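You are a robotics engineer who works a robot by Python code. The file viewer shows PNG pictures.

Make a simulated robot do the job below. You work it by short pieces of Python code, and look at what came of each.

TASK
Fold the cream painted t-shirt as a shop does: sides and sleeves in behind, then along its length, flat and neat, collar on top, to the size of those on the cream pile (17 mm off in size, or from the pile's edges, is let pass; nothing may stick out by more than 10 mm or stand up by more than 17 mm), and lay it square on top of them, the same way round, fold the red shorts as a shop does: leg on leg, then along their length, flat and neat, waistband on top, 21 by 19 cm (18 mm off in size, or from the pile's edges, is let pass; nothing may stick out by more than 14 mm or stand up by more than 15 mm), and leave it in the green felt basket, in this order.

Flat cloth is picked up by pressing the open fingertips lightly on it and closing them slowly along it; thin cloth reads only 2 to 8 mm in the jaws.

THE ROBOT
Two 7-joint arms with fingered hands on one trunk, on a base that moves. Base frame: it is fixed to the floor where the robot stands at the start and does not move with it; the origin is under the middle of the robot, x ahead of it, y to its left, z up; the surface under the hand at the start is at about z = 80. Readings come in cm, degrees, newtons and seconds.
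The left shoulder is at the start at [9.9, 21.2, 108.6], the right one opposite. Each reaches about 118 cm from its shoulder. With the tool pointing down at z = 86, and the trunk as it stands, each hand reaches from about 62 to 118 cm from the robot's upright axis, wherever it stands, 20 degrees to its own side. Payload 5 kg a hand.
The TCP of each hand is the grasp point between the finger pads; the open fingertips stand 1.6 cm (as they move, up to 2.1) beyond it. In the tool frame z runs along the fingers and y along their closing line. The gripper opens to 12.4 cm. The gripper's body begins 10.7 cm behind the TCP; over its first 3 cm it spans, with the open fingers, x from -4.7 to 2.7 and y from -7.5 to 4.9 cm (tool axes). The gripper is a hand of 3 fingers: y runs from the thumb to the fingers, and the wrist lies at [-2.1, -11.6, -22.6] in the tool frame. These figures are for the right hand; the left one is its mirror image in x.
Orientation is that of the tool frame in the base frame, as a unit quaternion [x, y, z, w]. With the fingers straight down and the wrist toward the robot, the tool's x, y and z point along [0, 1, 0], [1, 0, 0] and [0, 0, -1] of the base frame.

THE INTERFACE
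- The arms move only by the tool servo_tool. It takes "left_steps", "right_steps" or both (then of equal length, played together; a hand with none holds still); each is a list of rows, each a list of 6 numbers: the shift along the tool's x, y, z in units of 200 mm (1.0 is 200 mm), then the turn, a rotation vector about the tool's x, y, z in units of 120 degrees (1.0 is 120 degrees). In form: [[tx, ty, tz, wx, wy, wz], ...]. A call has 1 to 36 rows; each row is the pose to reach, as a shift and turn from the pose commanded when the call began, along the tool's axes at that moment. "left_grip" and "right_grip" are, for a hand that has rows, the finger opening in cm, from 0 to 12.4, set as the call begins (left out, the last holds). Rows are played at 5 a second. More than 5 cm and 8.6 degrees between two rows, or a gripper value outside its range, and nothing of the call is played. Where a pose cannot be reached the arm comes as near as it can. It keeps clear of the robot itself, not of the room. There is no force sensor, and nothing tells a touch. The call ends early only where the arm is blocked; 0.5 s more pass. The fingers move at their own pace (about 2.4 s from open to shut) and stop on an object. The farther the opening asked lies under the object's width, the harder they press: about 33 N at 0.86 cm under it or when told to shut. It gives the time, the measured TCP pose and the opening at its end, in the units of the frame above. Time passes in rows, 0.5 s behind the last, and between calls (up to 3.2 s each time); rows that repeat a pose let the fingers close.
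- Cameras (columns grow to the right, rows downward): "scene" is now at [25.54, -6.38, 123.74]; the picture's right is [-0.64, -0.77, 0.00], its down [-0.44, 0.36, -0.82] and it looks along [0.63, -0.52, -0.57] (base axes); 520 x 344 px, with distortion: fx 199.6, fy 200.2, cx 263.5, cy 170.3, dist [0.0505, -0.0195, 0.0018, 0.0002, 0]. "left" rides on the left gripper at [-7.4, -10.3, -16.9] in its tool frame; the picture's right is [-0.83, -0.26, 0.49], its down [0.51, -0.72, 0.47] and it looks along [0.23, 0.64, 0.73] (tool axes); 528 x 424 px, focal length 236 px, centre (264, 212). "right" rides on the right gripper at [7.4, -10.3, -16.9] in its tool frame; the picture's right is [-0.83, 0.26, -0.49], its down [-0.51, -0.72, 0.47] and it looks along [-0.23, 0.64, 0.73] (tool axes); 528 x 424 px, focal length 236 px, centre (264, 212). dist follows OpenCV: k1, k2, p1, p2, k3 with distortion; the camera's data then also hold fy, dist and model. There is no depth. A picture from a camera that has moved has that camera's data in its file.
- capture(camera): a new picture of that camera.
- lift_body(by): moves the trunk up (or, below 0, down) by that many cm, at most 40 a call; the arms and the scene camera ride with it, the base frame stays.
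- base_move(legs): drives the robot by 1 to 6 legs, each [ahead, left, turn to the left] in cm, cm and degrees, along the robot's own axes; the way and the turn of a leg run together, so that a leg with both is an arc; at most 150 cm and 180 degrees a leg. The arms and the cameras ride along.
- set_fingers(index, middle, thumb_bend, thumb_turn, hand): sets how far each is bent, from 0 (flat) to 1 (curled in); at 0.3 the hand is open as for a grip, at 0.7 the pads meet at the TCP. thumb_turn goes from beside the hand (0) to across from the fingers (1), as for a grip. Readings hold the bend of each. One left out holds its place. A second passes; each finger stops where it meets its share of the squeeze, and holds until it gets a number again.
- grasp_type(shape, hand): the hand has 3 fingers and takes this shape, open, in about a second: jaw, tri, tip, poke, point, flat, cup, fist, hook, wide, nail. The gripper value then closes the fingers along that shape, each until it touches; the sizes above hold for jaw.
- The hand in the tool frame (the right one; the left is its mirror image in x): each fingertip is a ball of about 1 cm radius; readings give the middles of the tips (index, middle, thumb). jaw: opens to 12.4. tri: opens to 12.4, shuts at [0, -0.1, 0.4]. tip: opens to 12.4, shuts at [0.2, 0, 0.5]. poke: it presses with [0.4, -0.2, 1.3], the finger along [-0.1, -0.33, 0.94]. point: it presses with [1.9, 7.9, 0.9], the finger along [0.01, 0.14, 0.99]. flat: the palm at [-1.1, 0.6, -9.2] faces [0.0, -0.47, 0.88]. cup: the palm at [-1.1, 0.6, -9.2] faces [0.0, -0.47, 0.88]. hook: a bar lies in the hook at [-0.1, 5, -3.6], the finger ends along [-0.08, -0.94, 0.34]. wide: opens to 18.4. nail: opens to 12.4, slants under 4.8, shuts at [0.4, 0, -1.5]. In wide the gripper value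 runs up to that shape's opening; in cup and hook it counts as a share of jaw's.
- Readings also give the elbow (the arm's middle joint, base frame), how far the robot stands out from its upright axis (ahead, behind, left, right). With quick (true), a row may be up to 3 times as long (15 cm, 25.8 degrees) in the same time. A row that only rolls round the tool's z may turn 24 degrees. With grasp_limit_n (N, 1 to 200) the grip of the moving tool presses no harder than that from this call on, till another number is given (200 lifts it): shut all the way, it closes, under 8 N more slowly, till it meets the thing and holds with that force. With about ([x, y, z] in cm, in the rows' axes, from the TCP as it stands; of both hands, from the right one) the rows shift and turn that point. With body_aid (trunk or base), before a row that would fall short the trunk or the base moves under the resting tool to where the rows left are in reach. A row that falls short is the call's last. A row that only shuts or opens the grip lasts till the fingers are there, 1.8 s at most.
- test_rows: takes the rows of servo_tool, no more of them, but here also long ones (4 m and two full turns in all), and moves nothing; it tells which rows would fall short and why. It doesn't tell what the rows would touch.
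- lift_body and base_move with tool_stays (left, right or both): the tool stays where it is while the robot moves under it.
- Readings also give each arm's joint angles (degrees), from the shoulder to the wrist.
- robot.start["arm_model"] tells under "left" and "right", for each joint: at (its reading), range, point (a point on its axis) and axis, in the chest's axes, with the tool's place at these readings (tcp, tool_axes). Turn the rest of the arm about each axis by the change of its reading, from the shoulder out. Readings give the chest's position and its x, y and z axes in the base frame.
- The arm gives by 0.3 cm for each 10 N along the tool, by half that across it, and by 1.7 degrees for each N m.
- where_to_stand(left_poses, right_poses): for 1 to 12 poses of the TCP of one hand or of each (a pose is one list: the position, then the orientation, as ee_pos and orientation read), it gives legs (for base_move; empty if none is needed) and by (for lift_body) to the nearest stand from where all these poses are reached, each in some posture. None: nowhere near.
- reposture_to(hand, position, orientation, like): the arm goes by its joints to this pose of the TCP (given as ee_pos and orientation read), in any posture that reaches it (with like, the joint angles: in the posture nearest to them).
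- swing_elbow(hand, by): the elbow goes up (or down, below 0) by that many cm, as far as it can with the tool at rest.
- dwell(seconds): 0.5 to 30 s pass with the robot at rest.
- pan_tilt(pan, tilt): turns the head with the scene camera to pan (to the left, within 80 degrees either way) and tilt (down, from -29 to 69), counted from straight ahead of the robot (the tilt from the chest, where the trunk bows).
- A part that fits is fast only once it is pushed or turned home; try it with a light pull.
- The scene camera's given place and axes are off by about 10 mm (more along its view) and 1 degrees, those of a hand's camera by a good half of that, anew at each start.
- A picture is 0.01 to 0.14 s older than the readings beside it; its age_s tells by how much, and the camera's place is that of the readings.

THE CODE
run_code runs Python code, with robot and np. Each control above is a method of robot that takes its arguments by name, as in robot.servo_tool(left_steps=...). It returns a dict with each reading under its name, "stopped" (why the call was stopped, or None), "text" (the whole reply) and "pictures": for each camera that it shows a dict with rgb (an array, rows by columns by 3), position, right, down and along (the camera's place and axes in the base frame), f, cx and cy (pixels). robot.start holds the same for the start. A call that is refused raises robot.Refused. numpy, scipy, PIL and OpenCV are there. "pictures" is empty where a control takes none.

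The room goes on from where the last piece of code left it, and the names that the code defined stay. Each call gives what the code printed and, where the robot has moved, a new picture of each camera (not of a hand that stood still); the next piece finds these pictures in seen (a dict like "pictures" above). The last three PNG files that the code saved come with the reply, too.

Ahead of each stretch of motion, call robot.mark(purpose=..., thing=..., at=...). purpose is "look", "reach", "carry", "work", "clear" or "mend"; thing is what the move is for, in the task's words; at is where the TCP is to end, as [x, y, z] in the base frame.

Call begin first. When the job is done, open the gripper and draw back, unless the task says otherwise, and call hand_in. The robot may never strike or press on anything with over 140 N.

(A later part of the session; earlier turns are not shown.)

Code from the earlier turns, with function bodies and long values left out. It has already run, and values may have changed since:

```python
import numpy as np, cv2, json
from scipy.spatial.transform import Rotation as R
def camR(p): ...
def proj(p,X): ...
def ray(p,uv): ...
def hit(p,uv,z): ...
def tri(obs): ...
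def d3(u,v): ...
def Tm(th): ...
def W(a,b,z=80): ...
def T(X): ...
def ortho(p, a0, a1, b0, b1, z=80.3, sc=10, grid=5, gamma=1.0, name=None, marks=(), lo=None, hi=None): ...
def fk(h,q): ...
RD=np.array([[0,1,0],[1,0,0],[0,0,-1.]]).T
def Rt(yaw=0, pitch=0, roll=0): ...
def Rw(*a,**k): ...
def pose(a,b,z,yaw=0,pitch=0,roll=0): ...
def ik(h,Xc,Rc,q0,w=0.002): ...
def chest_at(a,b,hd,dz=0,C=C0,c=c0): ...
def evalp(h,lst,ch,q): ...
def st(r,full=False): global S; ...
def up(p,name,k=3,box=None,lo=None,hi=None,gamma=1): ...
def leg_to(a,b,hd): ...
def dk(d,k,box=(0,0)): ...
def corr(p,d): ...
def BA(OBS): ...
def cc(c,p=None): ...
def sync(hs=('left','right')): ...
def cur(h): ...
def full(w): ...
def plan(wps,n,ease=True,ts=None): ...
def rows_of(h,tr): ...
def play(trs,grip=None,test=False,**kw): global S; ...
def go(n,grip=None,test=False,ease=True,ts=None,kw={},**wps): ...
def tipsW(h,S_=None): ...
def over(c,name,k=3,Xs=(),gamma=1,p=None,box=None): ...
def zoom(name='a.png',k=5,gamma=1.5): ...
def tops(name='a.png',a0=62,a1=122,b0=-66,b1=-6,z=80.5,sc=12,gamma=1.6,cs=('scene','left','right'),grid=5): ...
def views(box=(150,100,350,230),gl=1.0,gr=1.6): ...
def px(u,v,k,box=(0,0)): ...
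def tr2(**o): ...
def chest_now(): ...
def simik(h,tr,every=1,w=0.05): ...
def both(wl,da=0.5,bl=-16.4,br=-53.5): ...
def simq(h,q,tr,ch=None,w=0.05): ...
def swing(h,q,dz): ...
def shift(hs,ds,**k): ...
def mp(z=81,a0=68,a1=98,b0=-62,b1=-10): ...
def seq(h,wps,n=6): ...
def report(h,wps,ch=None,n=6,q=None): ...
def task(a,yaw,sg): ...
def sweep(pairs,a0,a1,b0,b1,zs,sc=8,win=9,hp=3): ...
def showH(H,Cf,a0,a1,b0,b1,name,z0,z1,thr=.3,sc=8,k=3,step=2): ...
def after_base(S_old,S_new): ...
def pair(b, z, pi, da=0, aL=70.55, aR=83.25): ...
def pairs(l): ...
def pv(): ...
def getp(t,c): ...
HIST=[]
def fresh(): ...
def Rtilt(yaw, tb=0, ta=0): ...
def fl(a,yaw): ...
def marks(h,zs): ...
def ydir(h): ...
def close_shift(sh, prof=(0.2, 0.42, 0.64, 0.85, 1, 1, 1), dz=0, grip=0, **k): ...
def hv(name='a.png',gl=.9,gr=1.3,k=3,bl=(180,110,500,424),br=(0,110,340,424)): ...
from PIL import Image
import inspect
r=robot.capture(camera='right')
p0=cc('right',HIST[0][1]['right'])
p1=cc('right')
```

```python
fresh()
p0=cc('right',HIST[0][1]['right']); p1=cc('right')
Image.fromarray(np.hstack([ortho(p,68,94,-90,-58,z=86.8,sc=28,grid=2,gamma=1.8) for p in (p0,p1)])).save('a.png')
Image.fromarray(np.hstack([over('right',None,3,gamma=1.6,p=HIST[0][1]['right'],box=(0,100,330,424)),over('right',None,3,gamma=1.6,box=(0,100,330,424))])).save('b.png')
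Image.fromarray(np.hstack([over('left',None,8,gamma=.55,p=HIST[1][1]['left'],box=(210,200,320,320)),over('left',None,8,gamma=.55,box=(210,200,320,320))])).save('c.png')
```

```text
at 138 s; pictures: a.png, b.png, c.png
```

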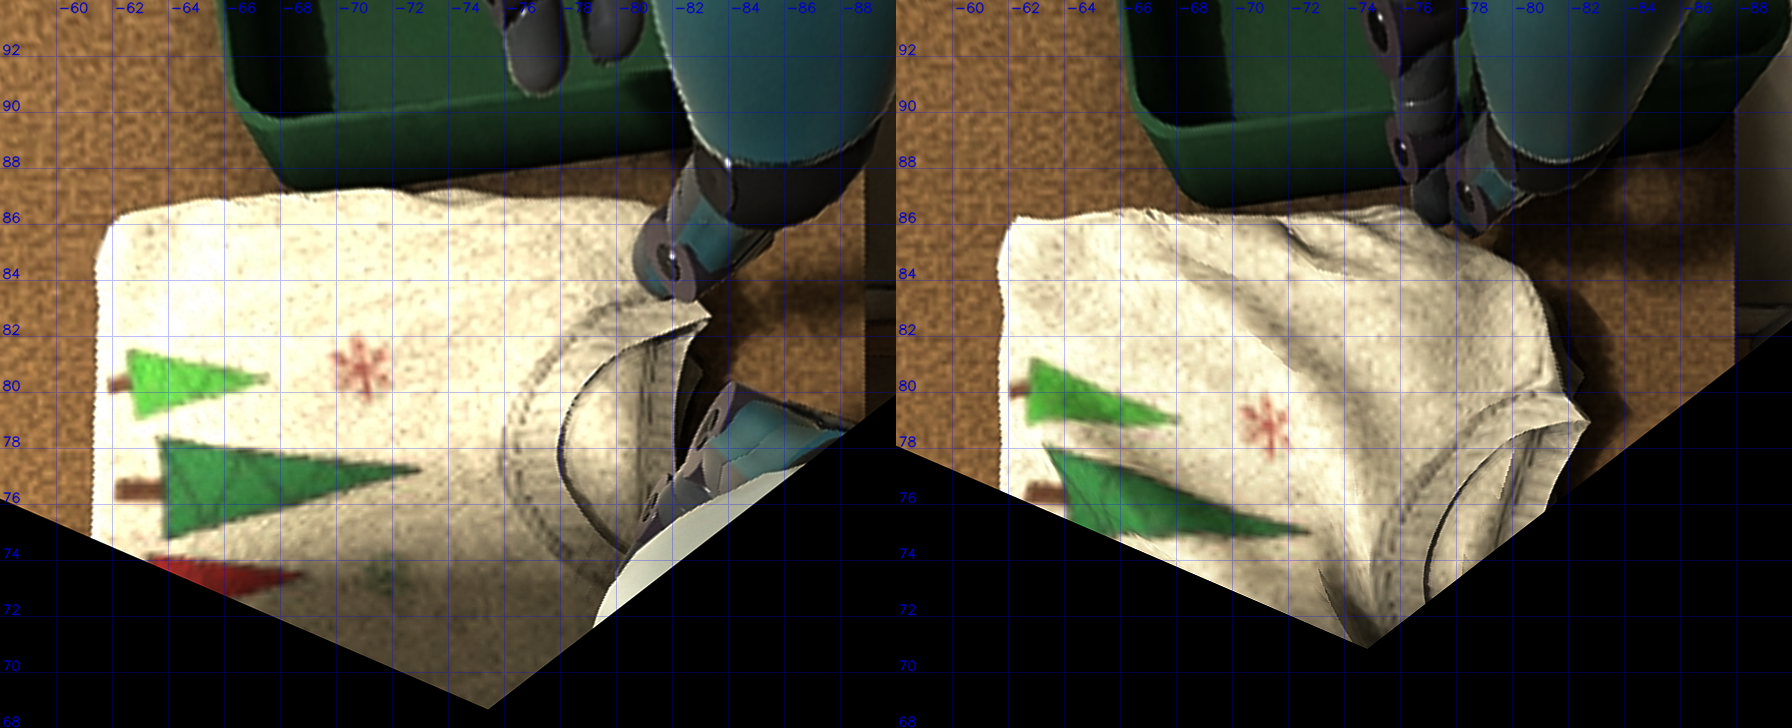

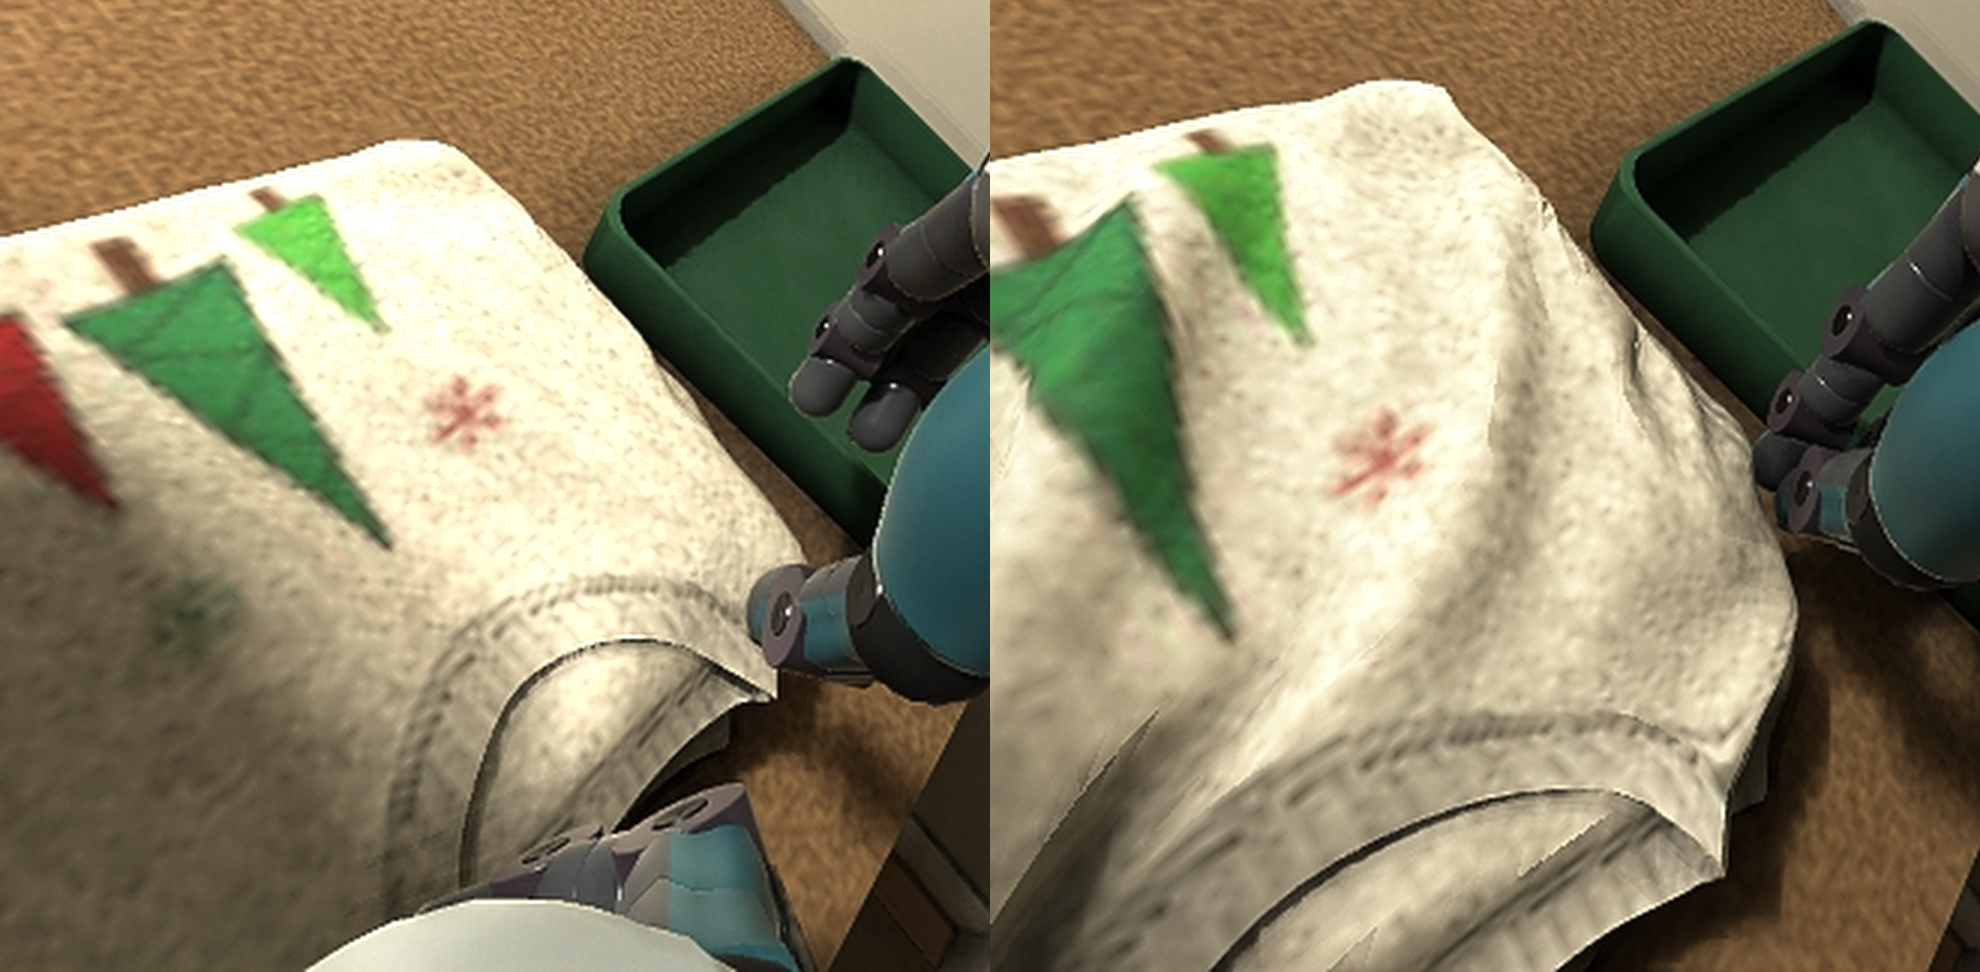

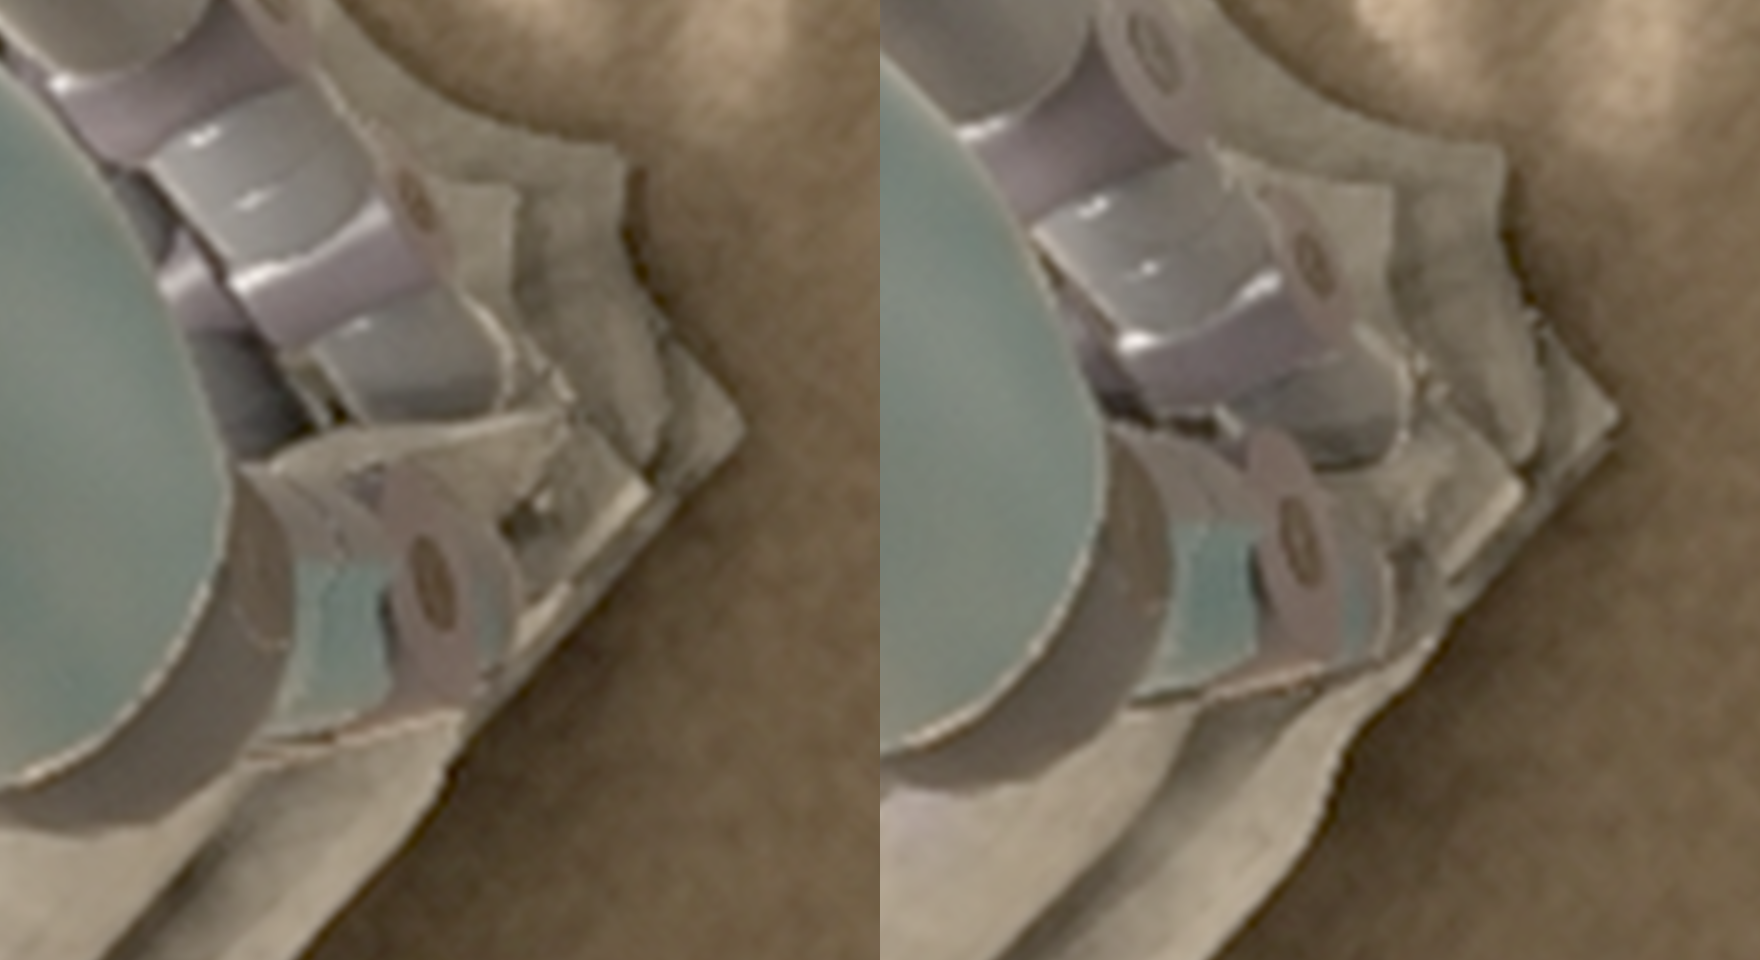

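```python
yw=30; yd=np.array([np.cos(np.radians(yw)),np.sin(np.radians(yw))])
th=np.array([81.9,-79.0]); op=4.6
c0=th+yd*(op/2+1.0); print(c0,c0+yd*(op/2+1))
trs=plan({'right':[(87.0,-78.2,88.6,27,-2),(c0[0]+.3,c0[1],90.2,yw,-3),(c0[0],c0[1],89.6,yw,-3)],'left':[(68.4,-79.3,87.0,-25,5),(69.0,-79.3,87.6,-25,11),(69.3,-79.3,88.0,-25,14)]},8,ts=[.35,.8,1])
play(trs,test=True)
e=th+yd*1.2
trs2=plan({'right':[(c0[0],c0[1],89.6,yw,-3),(c0[0],c0[1],86.5,yw,-3),(e[0],e[1],86.5,yw,-3)],'left':[(69.3,-79.3,88.0,-25,14)]*3},12,ts=[.4,.7,1])
play(trs2,test=True)
```

```text
[ 84.75788383 -77.35      ] [ 87.61576766 -75.7       ]
every row is in reach
left fingertips at the last pose, as now bent (base frame): [[31.6, -101.4, 87.7], [33.5, -99.6, 87.8], [31.3, -99.4, 87.4]]
right fingertips at the last pose, as now bent (base frame): [[47.3, -103.6, 89.1], [46.9, -106.4, 89.3], [46.7, -104.8, 89.4]]
every row is in reach
left fingertips at the last pose, as now bent (base frame): [[31.6, -101.4, 87.7], [33.5, -99.6, 87.8], [31.3, -99.4, 87.4]]
right fingertips at the last pose, as now bent (base frame): [[45.2, -103.9, 86.0], [44.9, -106.6, 86.2], [44.6, -105.1, 86.3]]
at 141 s; pictures: scene
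```

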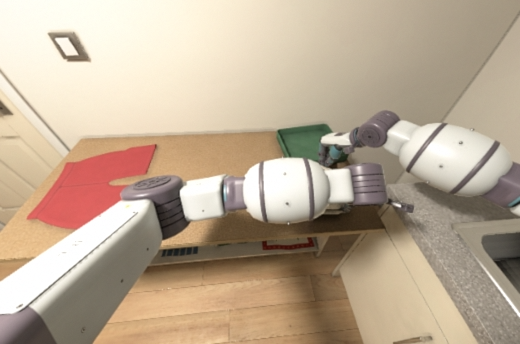

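```python
robot.mark(purpose='mend',thing='cream painted t-shirt',at=[float(x) for x in W(e[0],e[1],86.5)])
trs=plan({'right':[(87.8,-78.1,89.0,27,-2),(c0[0]+.6,c0[1],90.5,yw,-3),(c0[0],c0[1],90.2,yw,-3)],'left':[(68.4,-79.3,87.0,-25,5),(69.0,-79.3,87.6,-25,11),(69.3,-79.3,88.0,-25,14)]},8,ts=[.3,.8,1])
play(trs,grip={'right':op})
fresh()
Image.fromarray(np.hstack([over('left',None,3,marks('left',[]),gamma=.8,box=(100,130,400,424)),over('right',None,3,marks('right',[87]),gamma=1.6,box=(20,130,340,424))])).save('a.png')
ortho(cc('right'),68,94,-90,-58,z=87,sc=28,grid=2,gamma=1.8,name='b.png',marks=[T(x) for x in tipsW('right')]);
```

```text
t 142.7 stopped None wall 60s ["left joints allow a turn about the tool's z of", "right joints allow a turn about the tool's z of"]
  right [ 84.61 -77.32  90.11] err [-0.15  0.03 -0.09] rot [ 0.  -0.1  0.2] w 4.4 tipz [89.42 89.35 89.88] tips [[0.94, 3.39, 0.51], [-1.58, 3.14, 0.6], [-0.01, -3.32, 0.4]] elb [  39. -108.  114.] q [ 75.  59. -59. 102.  66. -58.   9.]
  left [ 69.44 -79.23  88.1 ] err [0.14 0.07 0.1 ] rot [0.1 0.  0.1] w 0.01 tipz [87.76 87.73 87.37] tips [[-1.02, 0.37, 0.44], [1.73, 0.33, 0.46], [0.03, -1.4, 0.41]] elb [ 59. -26. 104.] q [ 82.   5. -89. 105.  12. -81.  75.]
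at 143 s; pictures: scene, right, left, a.png, b.png
```

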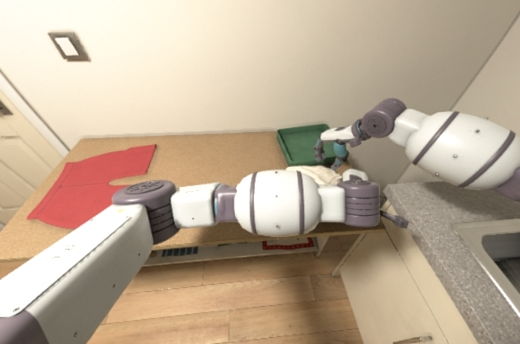

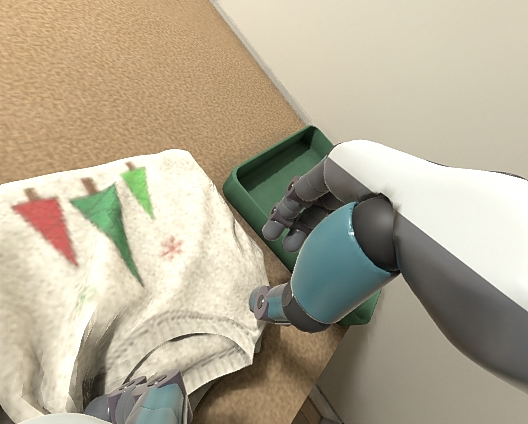

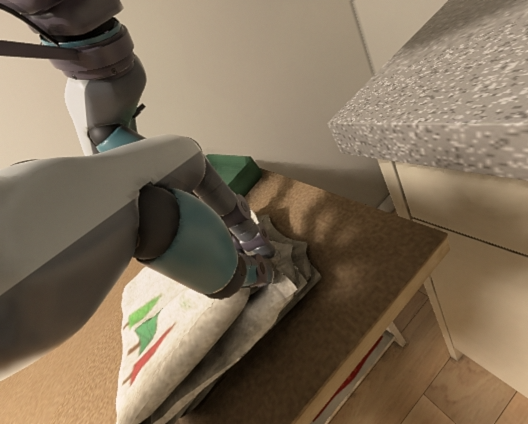

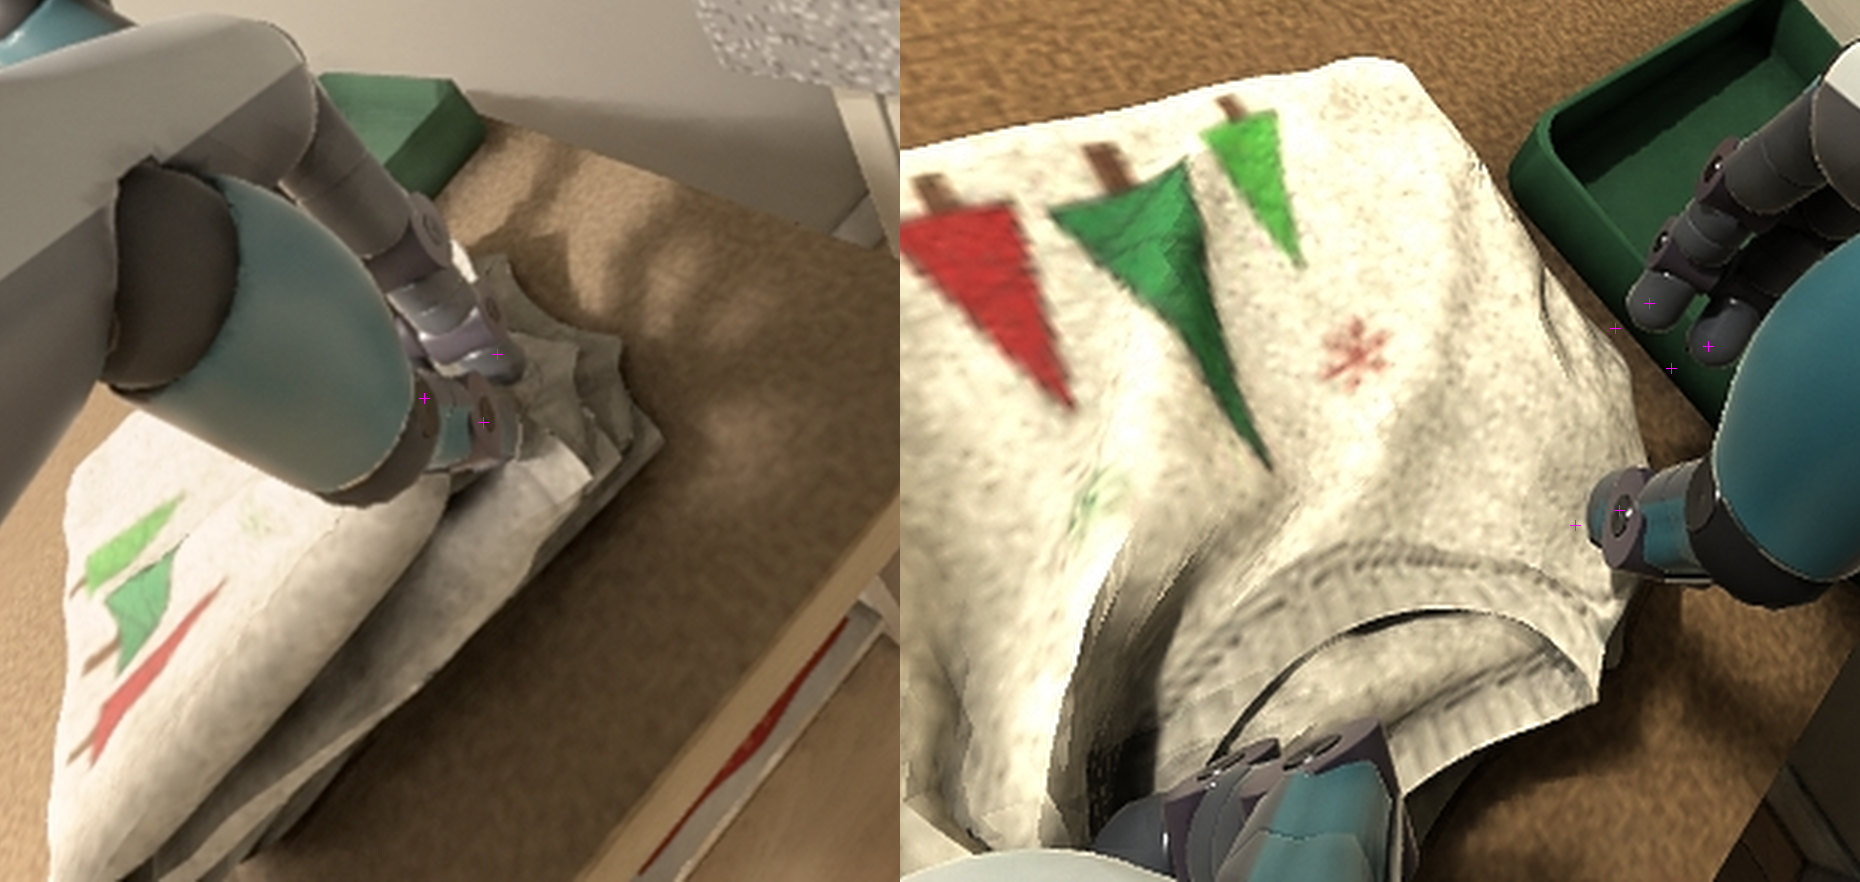

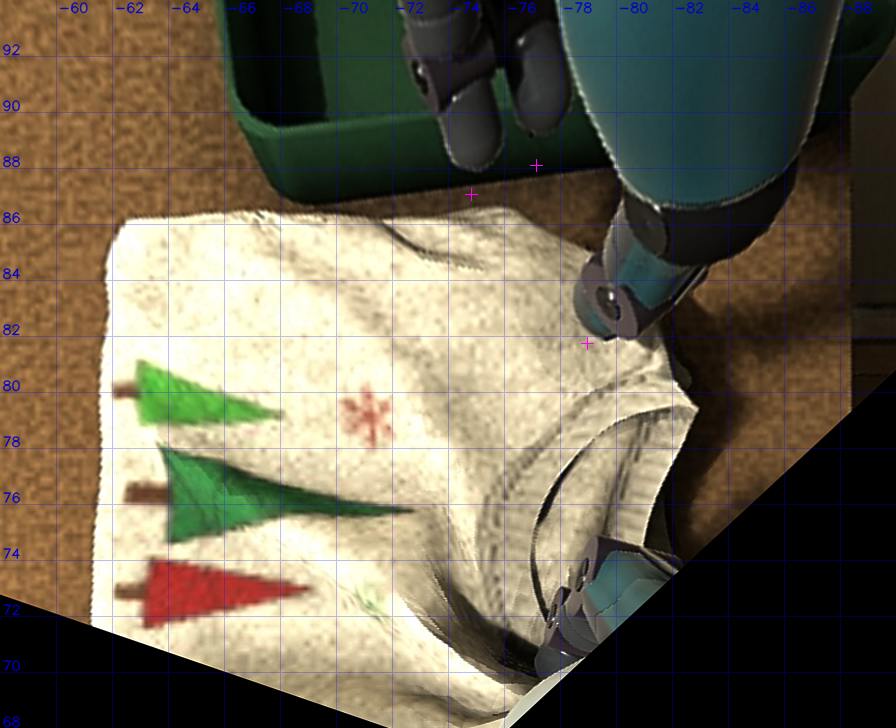

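```python
go(4,right=[(85.0,-77.5,86.45,30,-2)])
close_shift({'right':-2.3},prof=(.15,.35,.55,.75,.92,1,1,1))
robot.dwell(seconds=0.5) if False else None
fresh()
Image.fromarray(np.hstack([over('left',None,3,marks('left',[]),gamma=.8,box=(100,130,400,424)),over('right',None,3,marks('right',[]),gamma=1.6,box=(20,130,340,424))])).save('a.png')
zoom('b.png',5,gamma=1.2)
```

```text
t 144.1 stopped None wall 24s ["right joints allow a turn about the tool's z of"]
  right [ 84.82 -77.55  86.44] err [-0.18 -0.05 -0.01] rot [0.3 0.1 0.1] w 4.41 tipz [85.8  85.71 86.17] tips [[0.94, 3.39, 0.51], [-1.58, 3.14, 0.6], [-0.01, -3.32, 0.4]] elb [  39. -108.  112.] q [ 73.  59. -61. 100.  65. -53.   8.]
t 146.1 stopped None wall 50s ["right joints allow a turn about the tool's z of"]
  right [ 82.98 -78.59  86.43] err [-0.03  0.06 -0.02] rot [0.3 0.1 0.1] w 0.0 tipz [85.82 85.86 86.16] tips [[0.89, 0.98, 0.57], [-1.58, 0.35, 0.55], [0.02, -1.45, 0.33]] elb [  37. -109.  113.] q [ 72.  62. -60. 103.  66. -52.   9.]
at 146 s; pictures: scene, right, a.png, b.png
```

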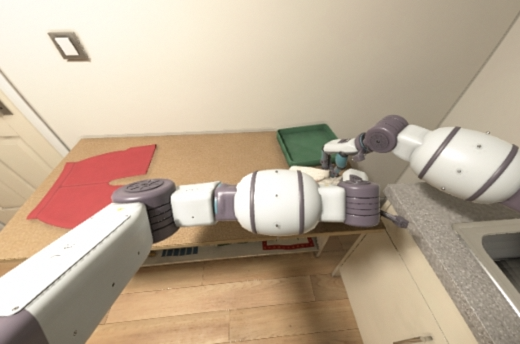

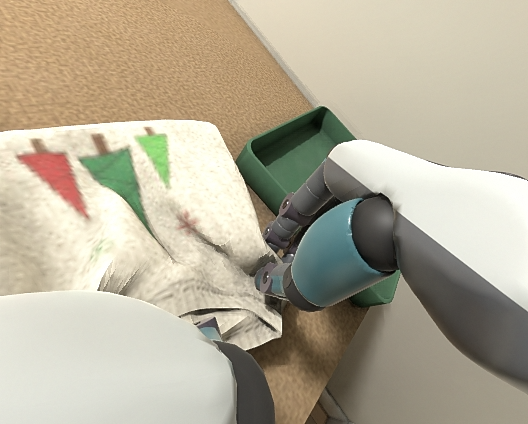

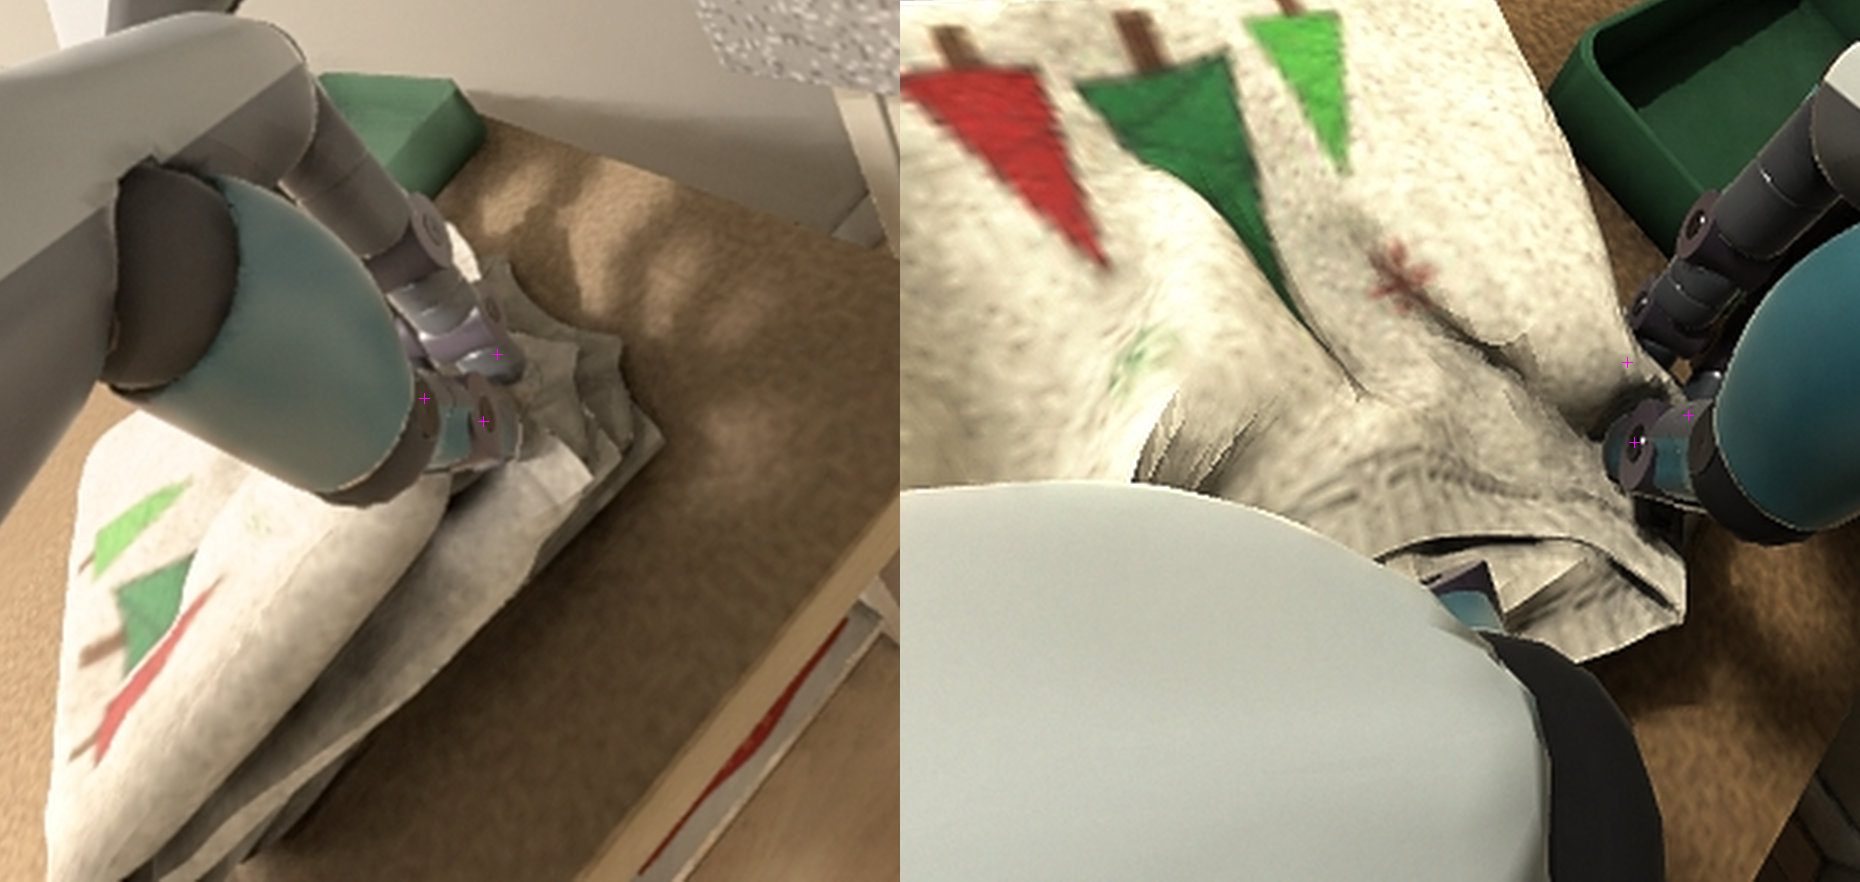

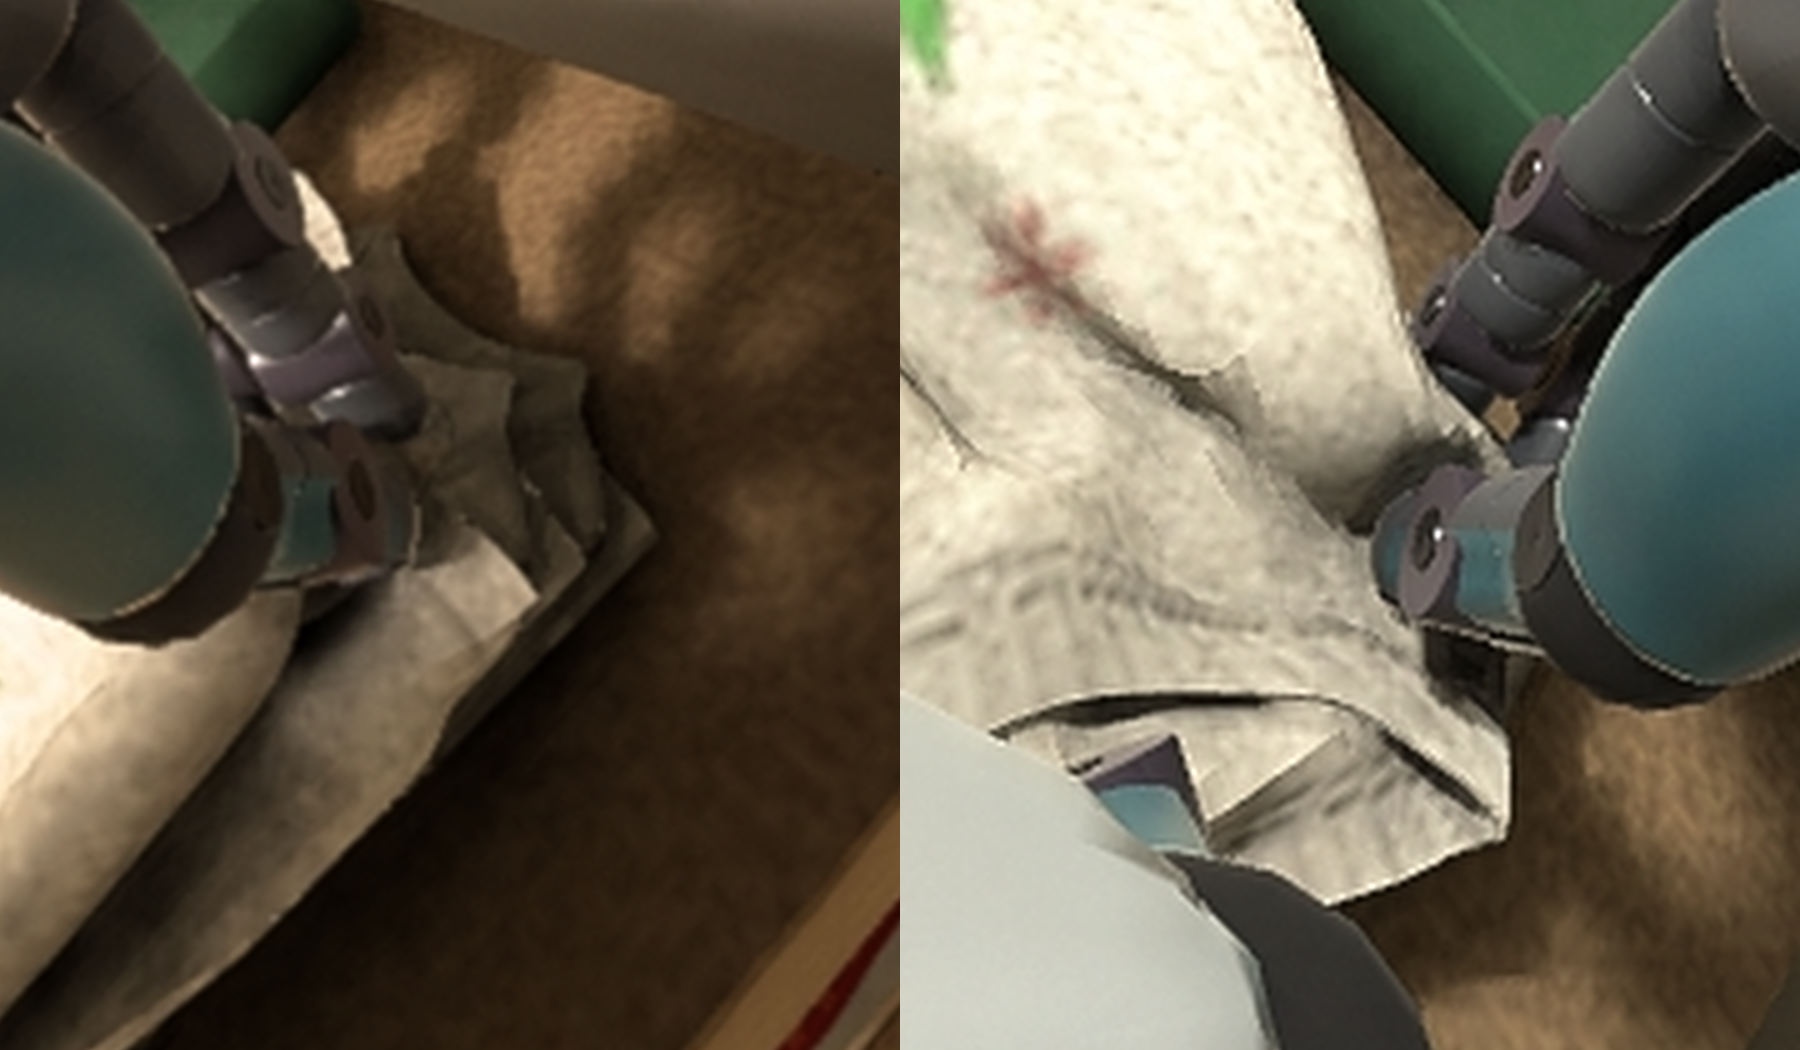

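```python
robot.mark(purpose='mend',thing='cream painted t-shirt',at=[float(x) for x in W(77,-74.5,95)])
wl=[(69.3,-78.4,90.5,-25,13),(69.3,-74.8,95.2,-25,12)]
wr=[(84.0,-77.9,89.8,28,-4),(85.4,-74.4,95.0,25,-6)]
go(8,left=wl,right=wr,ts=[.42,1])
fresh()
Image.fromarray(np.hstack([over('left',None,2,gamma=.8),over('right',None,2,gamma=1.4)])).save('a.png')
up(seen['scene'],'b.png',7,box=(230,100,420,240))
```

```text
t 148.5 stopped None wall 79s ["left joints allow a turn about the tool's z of", "right joints allow a turn about the tool's z of"]
  left [ 69.29 -74.77  95.22] err [-0.01  0.03  0.02] rot [-0.1 -0.2  0.1] w 0.01 tipz [94.87 94.83 94.53] tips [[-1.02, 0.37, 0.44], [1.73, 0.33, 0.46], [0.03, -1.4, 0.41]] elb [ 60. -22. 108.] q [ 87.   9. -84. 113.  20. -86.  72.]
  right [ 85.26 -74.43  95.02] err [-0.14 -0.03  0.02] rot [-0.1  0.2  0. ] w 0.0 tipz [94.39 94.67 94.73] tips [[1.02, 0.82, 0.55], [-1.68, -0.14, 0.36], [0.2, -1.13, 0.41]] elb [  42. -107.  114.] q [ 80.  56. -59. 104.  64. -67.  18.]
at 148 s; pictures: scene, right, left, b.png
```

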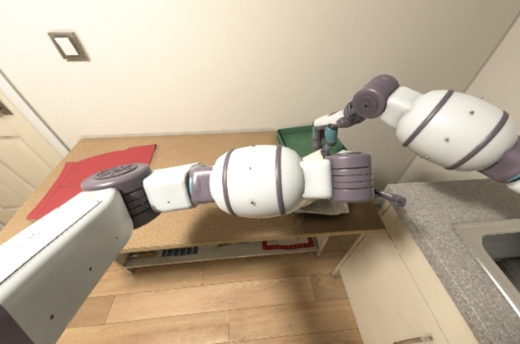

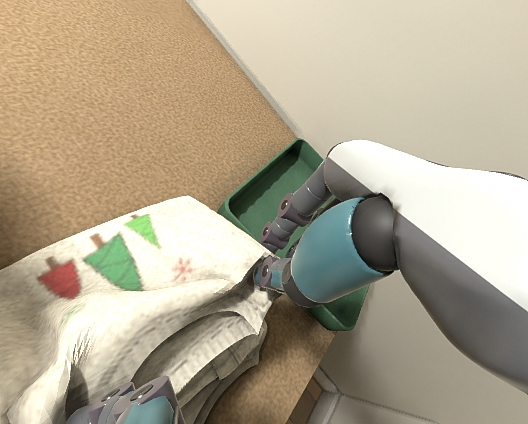

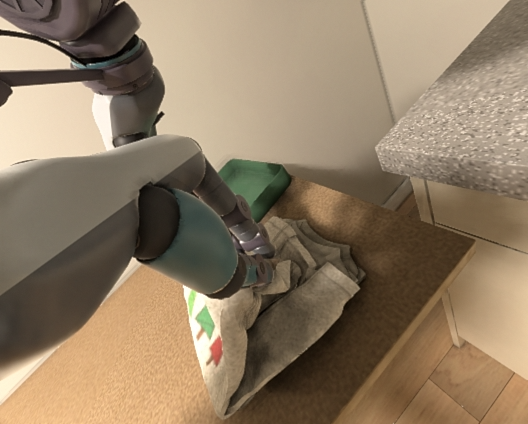

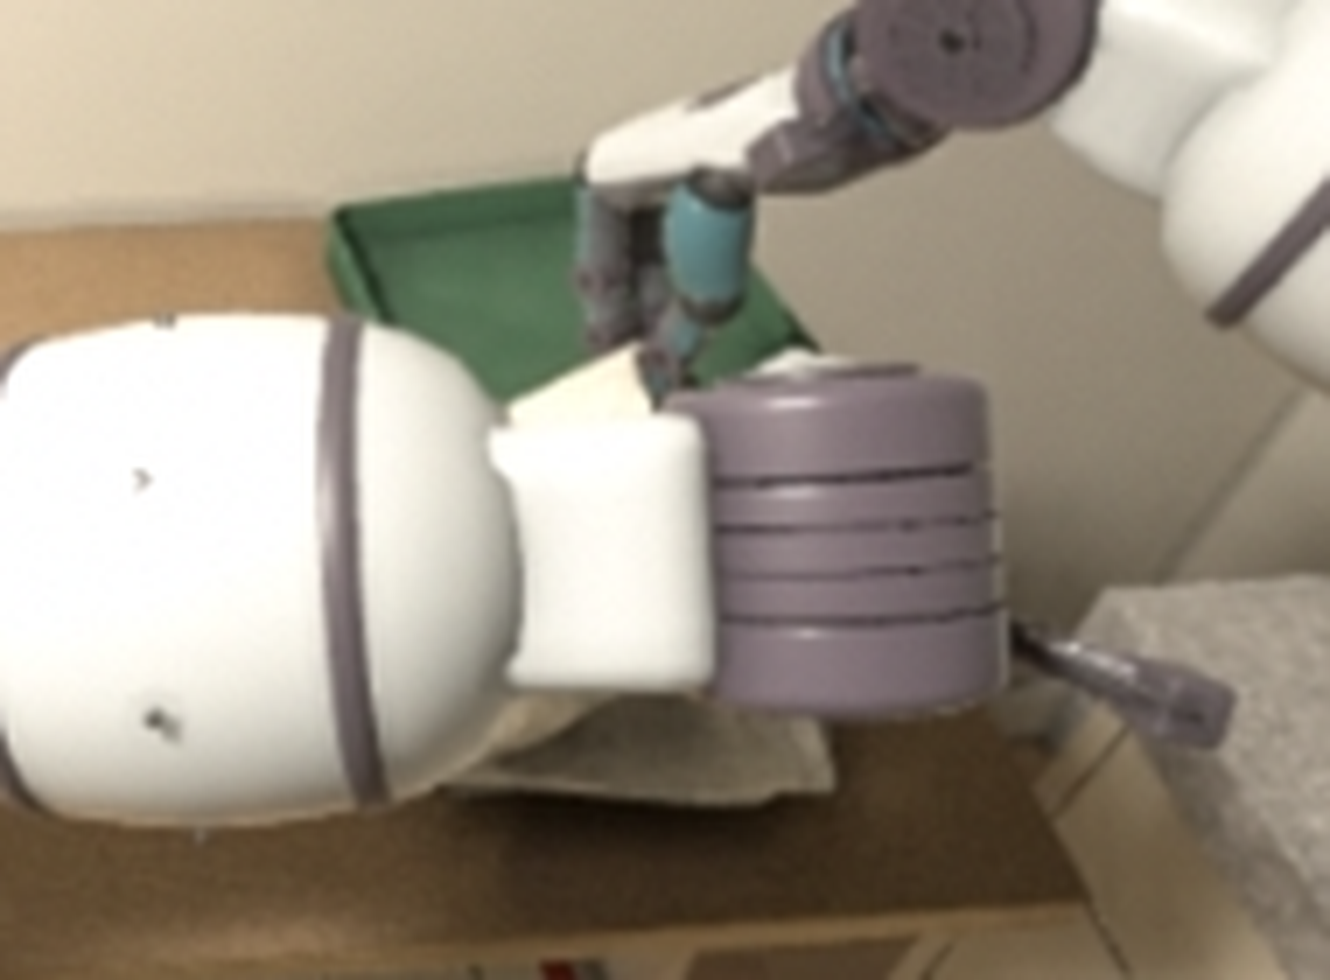

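```python
fresh()
Image.fromarray(np.hstack([over('left',None,4,gamma=.75,box=(160,170,400,424)),over('right',None,4,gamma=1.4,box=(60,170,300,424))])).save('a.png')
def TL(yaw,pitch,tb):
    M=R.from_euler('x',-tb,degrees=True).as_matrix()@Rt(yaw,pitch)
    e=R.from_matrix(RD.T@M).as_euler('ZXY',degrees=True); return (-e[0],-e[1],e[2])
for tbs in ([10,20,30,35,40],[10,20,35,50,55]):
  path=[(-68.5,99.3),(-61.5,100.0),(-54,97.5),(-47,91.5),(-42,86.0)]
  wl=[(69.0,b,z)+TL(-25,10,t) for (b,z),t in zip(path,tbs)]
  wr=[(85.8,b,z)+TL(25,-6,t) for (b,z),t in zip(path,tbs)]
  report('left',[tuple(np.round(w,1).tolist()) for w in wl]); report('right',[tuple(np.round(w,1).tolist()) for w in wr])
```

```text
left (69.0, -68.5, 99.3, -23.0, 14.1, -9.3) [ 85.  20. -78. 123.  22. -81.  74.] err 0.0 marg 21 elb [ 58. -14. 108.] wr [ 56. -57. 118.]
left (69.0, -61.5, 100.0, -20.4, 17.8, -19.0) [ 80.  33. -74. 130.  21. -68.  77.] err 0.0 marg 14 elb [ 53.  -4. 106.] wr [ 56. -47. 116.]
left (69.0, -54.0, 97.5, -17.0, 21.0, -29.0) [ 71.  46. -71. 132.  17. -49.  80.] err 0.0 marg 12 elb [ 44.   6. 106.] wr [ 56. -37. 111.]
left (69.0, -47.0, 91.5, -15.1, 22.4, -34.2) [ 61.  56. -68. 129.  10. -31.  84.] err 0.0 marg 15 elb [ 36.  11. 106.] wr [ 56. -29. 103.]
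left (69.0, -42.0, 86.0, -13.1, 23.6, -39.5) [ 50.  59. -62. 122.   3. -16.  88.] err 0.1 marg 22 elb [ 31.  13. 105.] wr [ 56. -23.  96.]
right (85.8, -68.5, 99.3, 23.7, -10.1, -9.2) [ 88.  48. -63. 105.  57. -81.  24.] err 0.0 marg 34 elb [  49. -102.  115.] wr [ 78. -70. 124.]
right (85.8, -61.5, 100.0, 21.7, -14.0, -18.6) [ 93.  38. -69. 104.  50. -92.  29.] err 0.0 marg 23 elb [ 55. -96. 116.] wr [ 78. -59. 124.]
right (85.8, -54.0, 97.5, 19.1, -17.5, -28.4) [  95.   26.  -76.   99.   43. -100.   32.] err 0.0 marg 15 elb [ 60. -87. 116.] wr [ 78. -47. 121.]
right (85.8, -47.0, 91.5, 17.5, -19.1, -33.4) [  94.   17.  -82.   90.   39. -101.   34.] err 0.0 marg 14 elb [ 62. -79. 114.] wr [ 78. -38. 114.]
right (85.8, -42.0, 86.0, 15.8, -20.5, -38.5) [  93.    8.  -87.   81.   35. -100.   35.] err 0.0 marg 15 elb [ 62. -72. 112.] wr [ 78. -31. 108.]
left (69.0, -68.5, 99.3, -23.0, 14.1, -9.3) [ 85.  20. -78. 123.  22. -81.  74.] err 0.0 marg 21 elb [ 58. -14. 108.] wr [ 56. -57. 118.]
left (69.0, -61.5, 100.0, -20.4, 17.8, -19.0) [ 80.  33. -74. 130.  21. -68.  77.] err 0.0 marg 14 elb [ 53.  -4. 106.] wr [ 56. -47. 116.]
left (69.0, -54.0, 97.5, -15.1, 22.4, -34.2) [ 68.  47. -69. 132.  14. -44.  83.] err 0.1 marg 12 elb [ 43.   6. 105.] wr [ 56. -36. 109.]
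left (69.0, -47.0, 91.5, -8.6, 25.5, -50.3) [ 47.  54. -56. 124.   2. -16.  93.] err 0.1 marg 20 elb [ 31.  10. 101.] wr [ 56. -26.  98.]
left (69.0, -42.0, 86.0, -6.2, 26.1, -55.8) [ 35.  54. -47. 117.  -1.  -1.  94.] err 0.0 marg 27 elb [25. 10. 99.] wr [ 56. -21.  91.]
right (85.8, -68.5, 99.3, 23.7, -10.1, -9.2) [ 88.  48. -63. 105.  57. -81.  24.] err 0.0 marg 34 elb [  49. -102.  115.] wr [ 78. -70. 124.]
right (85.8, -61.5, 100.0, 21.7, -14.0, -18.6) [ 93.  38. -69. 104.  50. -92.  29.] err 0.0 marg 23 elb [ 55. -96. 116.] wr [ 78. -59. 124.]
right (85.8, -54.0, 97.5, 17.5, -19.1, -33.4) [  97.   25.  -79.   97.   42. -103.   31.] err 0.0 marg 12 elb [ 60. -86. 116.] wr [ 78. -45. 120.]
right (85.8, -47.0, 91.5, 11.9, -22.9, -48.9) [  97.   10.  -89.   84.   36. -108.   31.] err 0.0 marg 7 elb [ 63. -74. 115.] wr [ 78. -33. 111.]
right (85.8, -42.0, 86.0, 9.8, -23.8, -54.3) [  94.    1.  -94.   72.   34. -107.   31.] err 0.0 marg 8 elb [ 62. -66. 113.] wr [ 78. -26. 104.]
at 148 s; pictures: a.png
```

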